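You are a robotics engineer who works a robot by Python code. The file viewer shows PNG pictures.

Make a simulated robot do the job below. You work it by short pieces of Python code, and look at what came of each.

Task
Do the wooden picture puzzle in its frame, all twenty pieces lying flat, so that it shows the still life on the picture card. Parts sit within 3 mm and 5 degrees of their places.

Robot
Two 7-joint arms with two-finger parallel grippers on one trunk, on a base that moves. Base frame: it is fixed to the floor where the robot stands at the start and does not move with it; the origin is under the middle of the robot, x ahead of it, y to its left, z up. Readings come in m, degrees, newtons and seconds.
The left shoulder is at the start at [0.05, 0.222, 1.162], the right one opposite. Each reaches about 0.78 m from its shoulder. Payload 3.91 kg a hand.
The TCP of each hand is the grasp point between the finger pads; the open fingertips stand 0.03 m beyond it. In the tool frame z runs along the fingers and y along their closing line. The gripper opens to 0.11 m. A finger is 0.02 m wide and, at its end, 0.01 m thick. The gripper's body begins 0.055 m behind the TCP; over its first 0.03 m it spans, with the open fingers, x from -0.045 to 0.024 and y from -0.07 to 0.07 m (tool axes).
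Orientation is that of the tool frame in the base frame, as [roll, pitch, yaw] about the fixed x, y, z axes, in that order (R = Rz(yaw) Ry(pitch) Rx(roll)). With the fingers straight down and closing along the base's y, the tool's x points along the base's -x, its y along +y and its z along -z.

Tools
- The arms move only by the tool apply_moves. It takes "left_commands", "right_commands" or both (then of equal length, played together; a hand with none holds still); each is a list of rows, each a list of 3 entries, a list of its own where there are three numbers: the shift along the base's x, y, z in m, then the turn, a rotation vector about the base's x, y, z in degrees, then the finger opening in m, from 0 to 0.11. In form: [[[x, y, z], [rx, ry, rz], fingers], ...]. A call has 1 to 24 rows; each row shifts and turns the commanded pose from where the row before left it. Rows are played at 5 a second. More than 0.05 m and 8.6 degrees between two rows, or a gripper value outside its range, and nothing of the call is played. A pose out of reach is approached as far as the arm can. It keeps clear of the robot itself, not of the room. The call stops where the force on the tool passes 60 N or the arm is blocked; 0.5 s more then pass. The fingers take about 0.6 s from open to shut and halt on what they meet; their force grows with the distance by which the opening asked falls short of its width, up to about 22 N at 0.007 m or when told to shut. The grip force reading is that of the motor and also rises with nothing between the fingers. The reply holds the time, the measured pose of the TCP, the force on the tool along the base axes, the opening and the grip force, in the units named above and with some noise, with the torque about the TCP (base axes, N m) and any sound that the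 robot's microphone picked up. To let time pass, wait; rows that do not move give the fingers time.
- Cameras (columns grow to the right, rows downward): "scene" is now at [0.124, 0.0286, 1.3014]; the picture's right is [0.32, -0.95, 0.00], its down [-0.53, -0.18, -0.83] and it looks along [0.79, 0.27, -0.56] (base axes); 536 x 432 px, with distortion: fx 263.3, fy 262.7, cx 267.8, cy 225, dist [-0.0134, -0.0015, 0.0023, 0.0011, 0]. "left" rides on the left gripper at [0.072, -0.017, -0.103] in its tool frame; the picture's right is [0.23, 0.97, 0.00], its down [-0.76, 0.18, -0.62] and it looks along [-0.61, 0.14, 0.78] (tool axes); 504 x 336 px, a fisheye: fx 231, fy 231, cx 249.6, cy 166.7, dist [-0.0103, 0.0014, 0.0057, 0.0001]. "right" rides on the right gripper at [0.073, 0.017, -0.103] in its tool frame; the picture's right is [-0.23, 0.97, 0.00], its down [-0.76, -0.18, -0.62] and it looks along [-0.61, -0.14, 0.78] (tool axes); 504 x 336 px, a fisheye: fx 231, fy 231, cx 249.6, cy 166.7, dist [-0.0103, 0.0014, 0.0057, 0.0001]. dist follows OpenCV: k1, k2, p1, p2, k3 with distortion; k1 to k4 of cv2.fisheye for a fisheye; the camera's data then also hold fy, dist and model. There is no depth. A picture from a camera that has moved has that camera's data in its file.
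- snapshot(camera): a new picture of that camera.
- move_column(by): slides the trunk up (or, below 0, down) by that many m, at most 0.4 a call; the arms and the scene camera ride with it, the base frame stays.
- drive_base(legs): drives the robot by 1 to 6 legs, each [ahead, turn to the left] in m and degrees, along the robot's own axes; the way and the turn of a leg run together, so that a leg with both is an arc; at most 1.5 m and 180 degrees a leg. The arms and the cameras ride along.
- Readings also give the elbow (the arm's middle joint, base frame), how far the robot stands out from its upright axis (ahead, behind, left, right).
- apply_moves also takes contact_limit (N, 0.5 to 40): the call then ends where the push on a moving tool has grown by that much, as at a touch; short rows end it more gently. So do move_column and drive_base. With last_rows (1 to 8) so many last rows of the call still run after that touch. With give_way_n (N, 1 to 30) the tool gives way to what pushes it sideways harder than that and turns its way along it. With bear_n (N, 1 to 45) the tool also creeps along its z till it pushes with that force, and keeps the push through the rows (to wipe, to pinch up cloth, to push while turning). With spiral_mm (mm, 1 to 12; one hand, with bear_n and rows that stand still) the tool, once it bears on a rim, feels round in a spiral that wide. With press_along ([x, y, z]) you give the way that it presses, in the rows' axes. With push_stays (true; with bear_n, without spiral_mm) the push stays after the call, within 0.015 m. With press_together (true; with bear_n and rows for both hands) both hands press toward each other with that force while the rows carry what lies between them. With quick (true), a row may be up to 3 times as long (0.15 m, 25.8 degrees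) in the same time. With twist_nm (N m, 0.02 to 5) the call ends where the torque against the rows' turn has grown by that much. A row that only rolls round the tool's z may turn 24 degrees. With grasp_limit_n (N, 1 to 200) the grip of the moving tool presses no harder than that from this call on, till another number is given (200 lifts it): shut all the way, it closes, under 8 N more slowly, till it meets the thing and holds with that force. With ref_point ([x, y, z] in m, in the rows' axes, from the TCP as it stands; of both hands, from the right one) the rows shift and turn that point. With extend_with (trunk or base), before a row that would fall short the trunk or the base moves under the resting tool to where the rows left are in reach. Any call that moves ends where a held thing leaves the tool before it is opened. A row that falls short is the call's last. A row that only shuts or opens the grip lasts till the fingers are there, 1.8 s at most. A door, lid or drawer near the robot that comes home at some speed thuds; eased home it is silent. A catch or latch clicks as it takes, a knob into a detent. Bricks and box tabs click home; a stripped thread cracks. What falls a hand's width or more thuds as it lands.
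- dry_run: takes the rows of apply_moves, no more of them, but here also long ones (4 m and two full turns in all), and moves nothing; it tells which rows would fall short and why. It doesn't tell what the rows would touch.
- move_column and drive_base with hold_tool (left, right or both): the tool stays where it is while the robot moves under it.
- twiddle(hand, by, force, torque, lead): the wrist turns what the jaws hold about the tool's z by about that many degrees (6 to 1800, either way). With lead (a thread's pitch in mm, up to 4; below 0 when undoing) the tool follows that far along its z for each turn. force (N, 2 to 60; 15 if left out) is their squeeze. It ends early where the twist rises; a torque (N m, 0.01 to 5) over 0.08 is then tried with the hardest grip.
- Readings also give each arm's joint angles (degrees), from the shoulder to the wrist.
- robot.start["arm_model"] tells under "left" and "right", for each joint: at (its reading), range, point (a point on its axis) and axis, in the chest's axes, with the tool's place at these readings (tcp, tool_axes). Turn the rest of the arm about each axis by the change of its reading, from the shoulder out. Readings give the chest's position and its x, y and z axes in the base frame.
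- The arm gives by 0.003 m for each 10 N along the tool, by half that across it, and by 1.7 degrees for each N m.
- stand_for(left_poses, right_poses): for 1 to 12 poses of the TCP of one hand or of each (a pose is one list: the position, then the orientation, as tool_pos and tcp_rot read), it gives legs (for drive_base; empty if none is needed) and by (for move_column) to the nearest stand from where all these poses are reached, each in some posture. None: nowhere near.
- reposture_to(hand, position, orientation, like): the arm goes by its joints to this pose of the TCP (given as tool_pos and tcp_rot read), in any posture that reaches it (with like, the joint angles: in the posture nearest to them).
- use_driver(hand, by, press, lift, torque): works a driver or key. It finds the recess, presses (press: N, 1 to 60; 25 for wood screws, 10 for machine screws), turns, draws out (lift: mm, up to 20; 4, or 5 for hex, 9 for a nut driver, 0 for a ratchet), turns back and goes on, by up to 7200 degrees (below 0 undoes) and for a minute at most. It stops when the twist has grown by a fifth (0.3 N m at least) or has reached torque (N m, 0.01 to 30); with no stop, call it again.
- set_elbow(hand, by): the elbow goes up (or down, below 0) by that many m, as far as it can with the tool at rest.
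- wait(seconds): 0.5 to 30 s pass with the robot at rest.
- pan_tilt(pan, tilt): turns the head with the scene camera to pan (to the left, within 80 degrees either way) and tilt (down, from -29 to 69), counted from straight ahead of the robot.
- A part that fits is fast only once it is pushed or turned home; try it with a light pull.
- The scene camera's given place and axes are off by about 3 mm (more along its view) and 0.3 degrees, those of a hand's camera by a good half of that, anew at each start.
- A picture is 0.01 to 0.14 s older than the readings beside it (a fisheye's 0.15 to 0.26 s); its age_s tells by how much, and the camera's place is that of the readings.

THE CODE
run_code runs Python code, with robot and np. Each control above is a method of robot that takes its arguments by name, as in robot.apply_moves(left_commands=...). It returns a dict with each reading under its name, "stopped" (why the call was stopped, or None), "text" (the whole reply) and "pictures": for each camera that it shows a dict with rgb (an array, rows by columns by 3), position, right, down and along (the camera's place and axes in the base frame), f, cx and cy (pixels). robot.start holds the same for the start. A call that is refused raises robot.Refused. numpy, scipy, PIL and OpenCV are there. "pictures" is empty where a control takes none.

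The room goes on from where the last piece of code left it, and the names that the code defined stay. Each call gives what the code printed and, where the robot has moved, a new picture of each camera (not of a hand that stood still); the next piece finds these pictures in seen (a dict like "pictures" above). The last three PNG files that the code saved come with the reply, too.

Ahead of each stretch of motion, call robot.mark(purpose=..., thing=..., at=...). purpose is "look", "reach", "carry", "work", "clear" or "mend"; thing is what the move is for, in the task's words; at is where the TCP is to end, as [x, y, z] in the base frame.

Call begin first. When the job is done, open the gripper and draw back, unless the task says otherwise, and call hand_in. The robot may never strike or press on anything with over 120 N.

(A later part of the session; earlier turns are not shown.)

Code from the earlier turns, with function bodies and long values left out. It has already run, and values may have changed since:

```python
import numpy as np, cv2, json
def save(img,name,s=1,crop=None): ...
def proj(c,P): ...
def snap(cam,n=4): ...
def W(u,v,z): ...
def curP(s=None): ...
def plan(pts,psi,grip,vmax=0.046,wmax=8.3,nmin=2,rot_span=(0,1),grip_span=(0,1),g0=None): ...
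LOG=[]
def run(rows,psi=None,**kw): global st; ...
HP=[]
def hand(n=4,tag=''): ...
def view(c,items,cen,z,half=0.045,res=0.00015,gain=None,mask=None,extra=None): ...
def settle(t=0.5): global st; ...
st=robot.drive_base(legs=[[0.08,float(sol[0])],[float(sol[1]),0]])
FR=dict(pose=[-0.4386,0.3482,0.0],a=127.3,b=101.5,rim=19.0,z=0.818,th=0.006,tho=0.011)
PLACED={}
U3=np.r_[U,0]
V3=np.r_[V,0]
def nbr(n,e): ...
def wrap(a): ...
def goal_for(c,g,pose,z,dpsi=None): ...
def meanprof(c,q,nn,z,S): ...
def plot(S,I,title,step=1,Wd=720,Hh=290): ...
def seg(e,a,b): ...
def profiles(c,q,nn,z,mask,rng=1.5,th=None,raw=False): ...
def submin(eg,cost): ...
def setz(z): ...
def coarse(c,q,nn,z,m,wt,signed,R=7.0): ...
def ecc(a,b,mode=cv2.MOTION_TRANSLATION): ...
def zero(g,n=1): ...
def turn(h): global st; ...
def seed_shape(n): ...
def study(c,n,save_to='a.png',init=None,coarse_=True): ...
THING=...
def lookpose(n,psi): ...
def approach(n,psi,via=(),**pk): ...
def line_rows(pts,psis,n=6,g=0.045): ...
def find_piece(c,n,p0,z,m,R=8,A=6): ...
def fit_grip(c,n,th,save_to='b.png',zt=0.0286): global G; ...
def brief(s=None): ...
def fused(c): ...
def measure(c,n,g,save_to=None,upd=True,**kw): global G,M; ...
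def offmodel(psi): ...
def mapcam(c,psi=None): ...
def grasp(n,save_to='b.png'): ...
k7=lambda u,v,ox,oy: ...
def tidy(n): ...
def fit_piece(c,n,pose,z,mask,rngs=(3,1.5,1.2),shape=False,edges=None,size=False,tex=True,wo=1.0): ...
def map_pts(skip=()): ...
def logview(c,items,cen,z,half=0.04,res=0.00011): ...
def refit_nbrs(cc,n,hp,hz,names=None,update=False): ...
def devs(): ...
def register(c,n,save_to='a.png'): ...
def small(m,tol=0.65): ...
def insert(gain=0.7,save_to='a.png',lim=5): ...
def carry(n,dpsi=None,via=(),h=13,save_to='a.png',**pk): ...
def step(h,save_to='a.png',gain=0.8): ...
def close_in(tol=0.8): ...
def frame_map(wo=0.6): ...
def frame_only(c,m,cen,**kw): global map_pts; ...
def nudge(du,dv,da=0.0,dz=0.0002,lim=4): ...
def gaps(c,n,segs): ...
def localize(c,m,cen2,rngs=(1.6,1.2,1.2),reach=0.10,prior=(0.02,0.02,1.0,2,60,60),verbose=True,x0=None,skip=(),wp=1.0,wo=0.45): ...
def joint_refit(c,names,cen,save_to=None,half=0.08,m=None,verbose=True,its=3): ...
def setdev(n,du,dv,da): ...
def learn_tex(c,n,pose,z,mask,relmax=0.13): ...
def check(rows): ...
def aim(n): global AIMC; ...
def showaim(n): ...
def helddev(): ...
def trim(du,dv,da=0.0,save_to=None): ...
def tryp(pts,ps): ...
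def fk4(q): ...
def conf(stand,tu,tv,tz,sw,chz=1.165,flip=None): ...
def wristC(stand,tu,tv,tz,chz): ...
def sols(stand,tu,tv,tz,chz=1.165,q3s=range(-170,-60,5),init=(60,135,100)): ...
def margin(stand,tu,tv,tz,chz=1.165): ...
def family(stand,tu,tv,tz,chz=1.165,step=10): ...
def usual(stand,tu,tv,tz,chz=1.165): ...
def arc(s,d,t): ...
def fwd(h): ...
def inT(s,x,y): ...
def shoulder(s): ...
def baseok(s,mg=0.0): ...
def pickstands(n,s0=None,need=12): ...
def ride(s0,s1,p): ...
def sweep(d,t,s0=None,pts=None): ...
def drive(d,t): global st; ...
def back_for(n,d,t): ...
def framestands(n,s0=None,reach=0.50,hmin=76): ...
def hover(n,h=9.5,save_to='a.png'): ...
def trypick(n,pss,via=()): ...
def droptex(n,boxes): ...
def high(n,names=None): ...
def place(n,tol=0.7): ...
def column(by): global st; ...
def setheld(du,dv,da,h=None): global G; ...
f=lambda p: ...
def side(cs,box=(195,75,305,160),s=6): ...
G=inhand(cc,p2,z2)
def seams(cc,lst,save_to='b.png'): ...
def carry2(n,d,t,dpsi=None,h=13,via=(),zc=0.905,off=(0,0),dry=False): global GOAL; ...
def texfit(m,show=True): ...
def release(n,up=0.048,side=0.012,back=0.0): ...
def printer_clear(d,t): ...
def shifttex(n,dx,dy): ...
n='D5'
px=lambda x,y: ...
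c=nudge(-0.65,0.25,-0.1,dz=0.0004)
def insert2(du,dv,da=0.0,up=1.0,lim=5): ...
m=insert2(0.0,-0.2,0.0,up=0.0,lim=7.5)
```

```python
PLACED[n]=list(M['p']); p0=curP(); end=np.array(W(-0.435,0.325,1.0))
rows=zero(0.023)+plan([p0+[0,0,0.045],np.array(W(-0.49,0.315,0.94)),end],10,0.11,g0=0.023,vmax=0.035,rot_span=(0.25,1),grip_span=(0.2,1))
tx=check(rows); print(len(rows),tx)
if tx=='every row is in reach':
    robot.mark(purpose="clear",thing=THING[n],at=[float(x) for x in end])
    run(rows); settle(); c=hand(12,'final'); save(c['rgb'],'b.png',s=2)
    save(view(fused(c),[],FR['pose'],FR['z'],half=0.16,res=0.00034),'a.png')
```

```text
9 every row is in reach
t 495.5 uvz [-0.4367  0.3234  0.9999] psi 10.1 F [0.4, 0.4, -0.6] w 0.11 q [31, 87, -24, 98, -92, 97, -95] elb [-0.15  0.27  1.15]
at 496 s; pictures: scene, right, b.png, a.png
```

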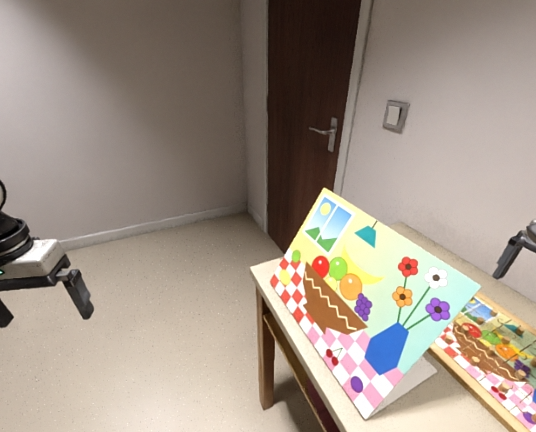

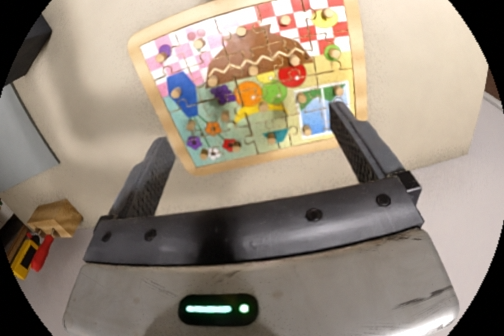

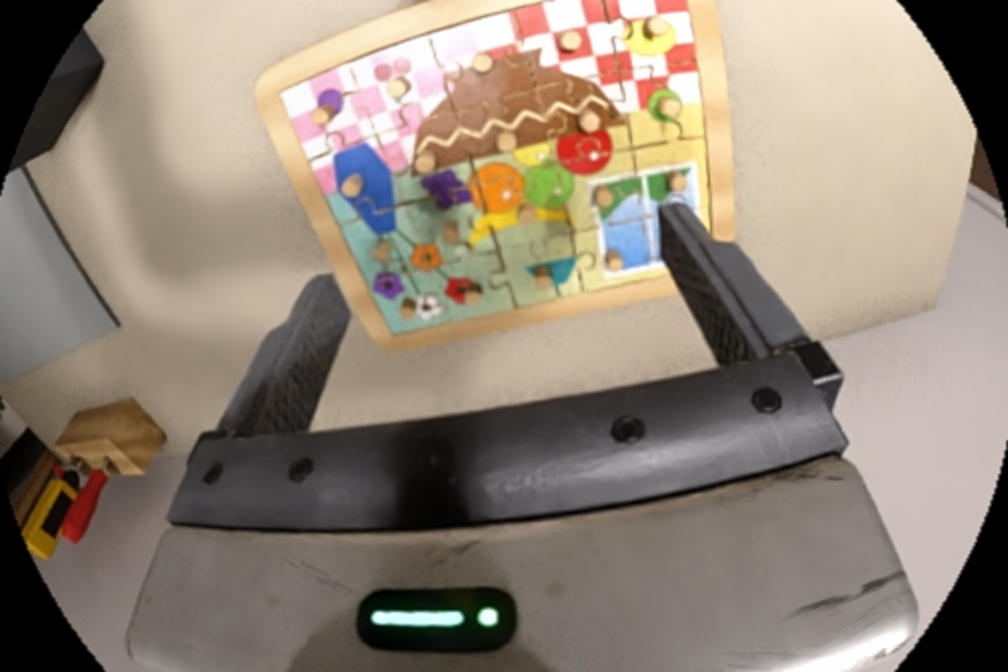

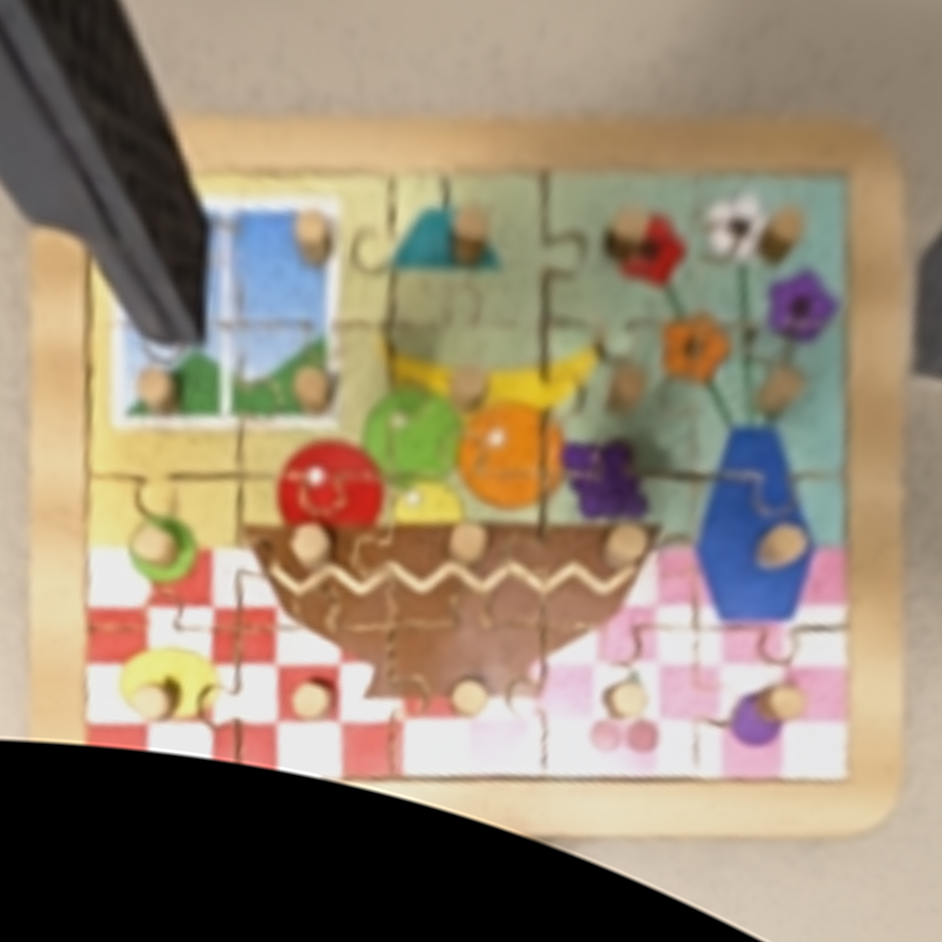

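```python
before=devs()
cc=joint_refit(c,list(PLACED),np.array(FR['pose'][:2]),'a.png',half=0.145,its=3)
D_=np.array(list(devs().values())); print(len(D_),'max shift %.2f mm, max turn %.2f deg'%(np.hypot(D_[:,0],D_[:,1]).max(),np.abs(D_[:,2]).max()))
print('close-up values: max shift %.2f'%max(np.hypot(v[0],v[1]) for v in before.values()),'max turn',max(abs(v[2]) for v in before.values()))
print('camera correction at frame (mm):',np.round((cc['position']-c['position'])*1e3,1))
sc=snap('scene',6); im=np.clip(sc['rgb'],0,255).astype(np.uint8).copy()
q=proj(sc,np.array(W(-0.46,0.165,1.05))); print(q); im=cv2.resize(im[160:432,230:536],None,fx=3,fy=3,interpolation=cv2.INTER_CUBIC); cv2.circle(im,(int((q[0]-230)*3),int((q[1]-160)*3)),6,(255,0,0),2); save(im,'b.png')
print(st['stops so far'],[l['text'] for l in LOG if 'sound' in l.get('text','').lower() or 'thud' in l.get('text','').lower()][:3])
```

```text
loc [2.  2.2] [ 1.95  2.23 -0.8  -0.15  0.01  0.05] sd [0.1  0.1  0.21] A1t:106/-0.05 A2t:24/0.73 A3t:89/-0.18 A4t:67/0.14 A5t:48/-0.22 B1t:47/0.01 B2t:92/-0.06 B3t:83/0.01 B4t:116/0.05 B5t:59/0.00 C1t:93/0.03 C2t:102/-0.03 C3t:122/0.03 C4t:66/-0.00 C5t:137/-0.06 D1t:91/-0.01 D2t:152/0.02 D3t:61/0.01 D4t:54/-0.03 D5t:83/0.20 F4:53/0.23 F5:75/0.02 F6:53/-0.24 F7:31/0.42
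  dev {'B3': [1.0, -0.55, -0.17], 'A4': [0.8, -0.0, 0.08], 'A1': [0.7, -0.05, 0.74], 'C3': [1.01, 0.34, -1.4], 'B2': [0.46, 0.35, -0.07], 'B1': [0.82, 0.95, -0.01], 'C1': [0.97, 0.05, -0.32], 'B4': [0.39, 0.95, -0.13], 'B5': [1.08, 0.76, -0.98], 'D3': [0.65, 0.4, 0.6], 'D4': [1.08, 0.3, -0.8], 'A5': [0.62, 0.46, 0.01], 'C2': [0.42, 0.34, -0.24], 'D2': [-0.12, 0.29, 0.7], 'D1': [0.44, 0.34, 0.34], 'C4': [0.68, 0.25, -0.3], 'A2': [0.48, 0.0, 0.1], 'C5': [0.36, 0.51, -0.28], 'A3': [-0.05, 0.1, 0.27], 'D5': [-0.39, -0.0, 0.01]}
20 max shift 1.32 mm, max turn 1.40 deg
close-up values: max shift 1.08 max turn 0.8
camera correction at frame (mm): [ 2.1 -2.   0.6]
[480.0516 281.1164]
1 []
at 496 s; pictures: a.png, b.png
```

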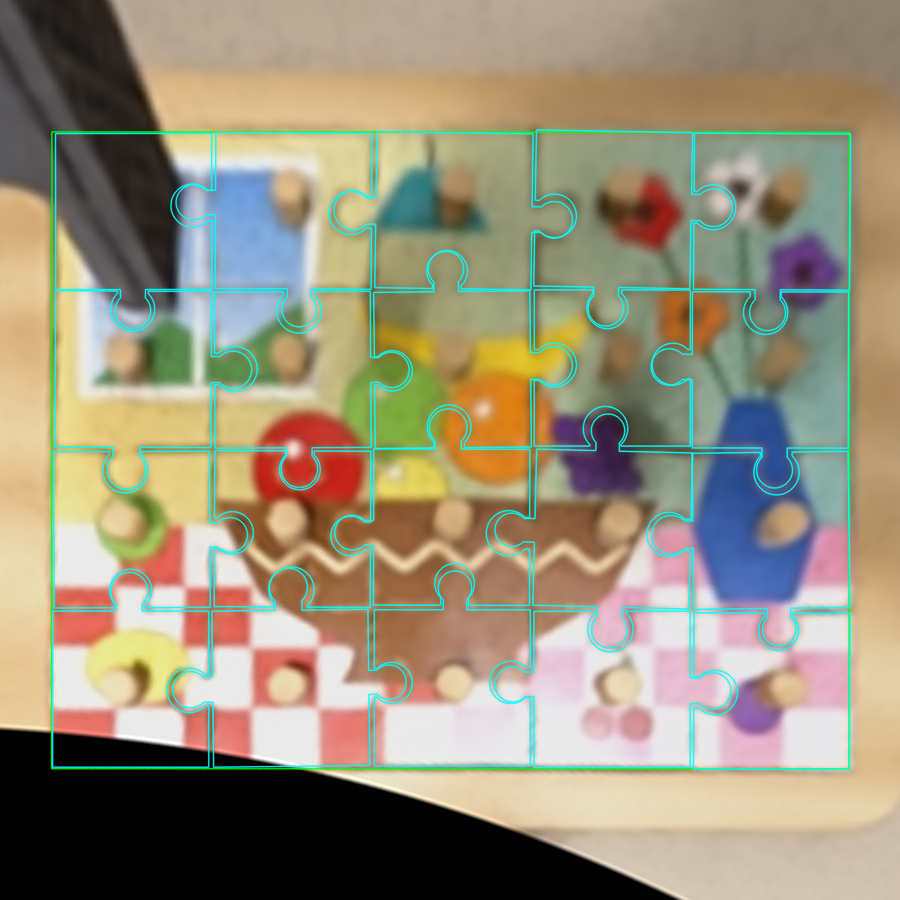

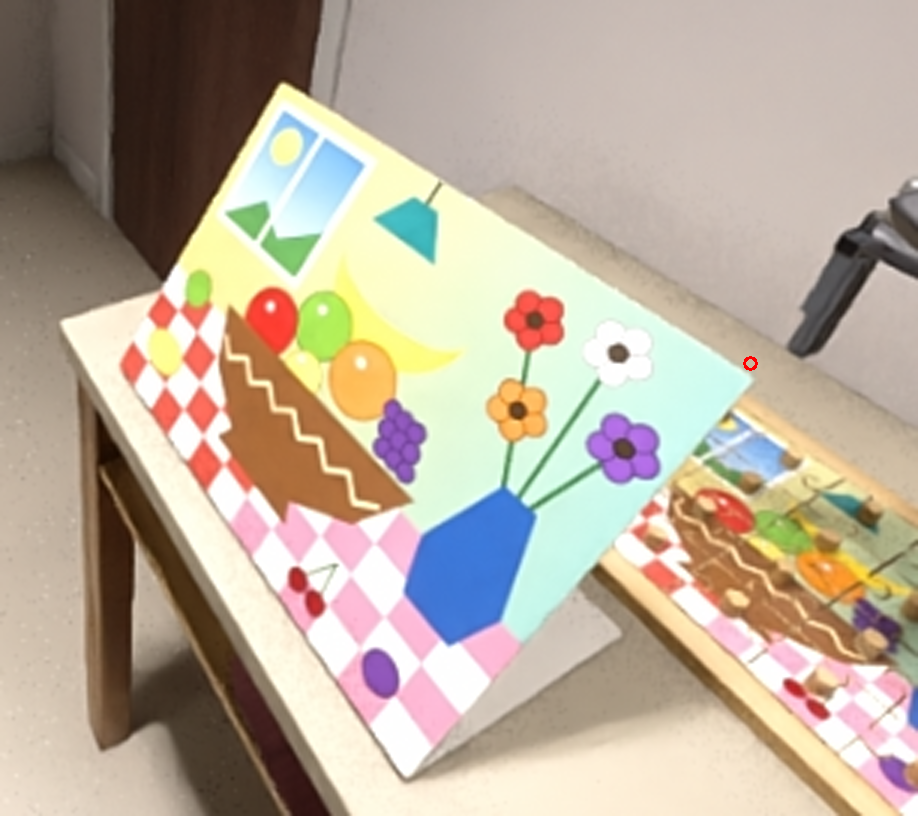

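Request:
hand_in()

```text
Handed in.
```

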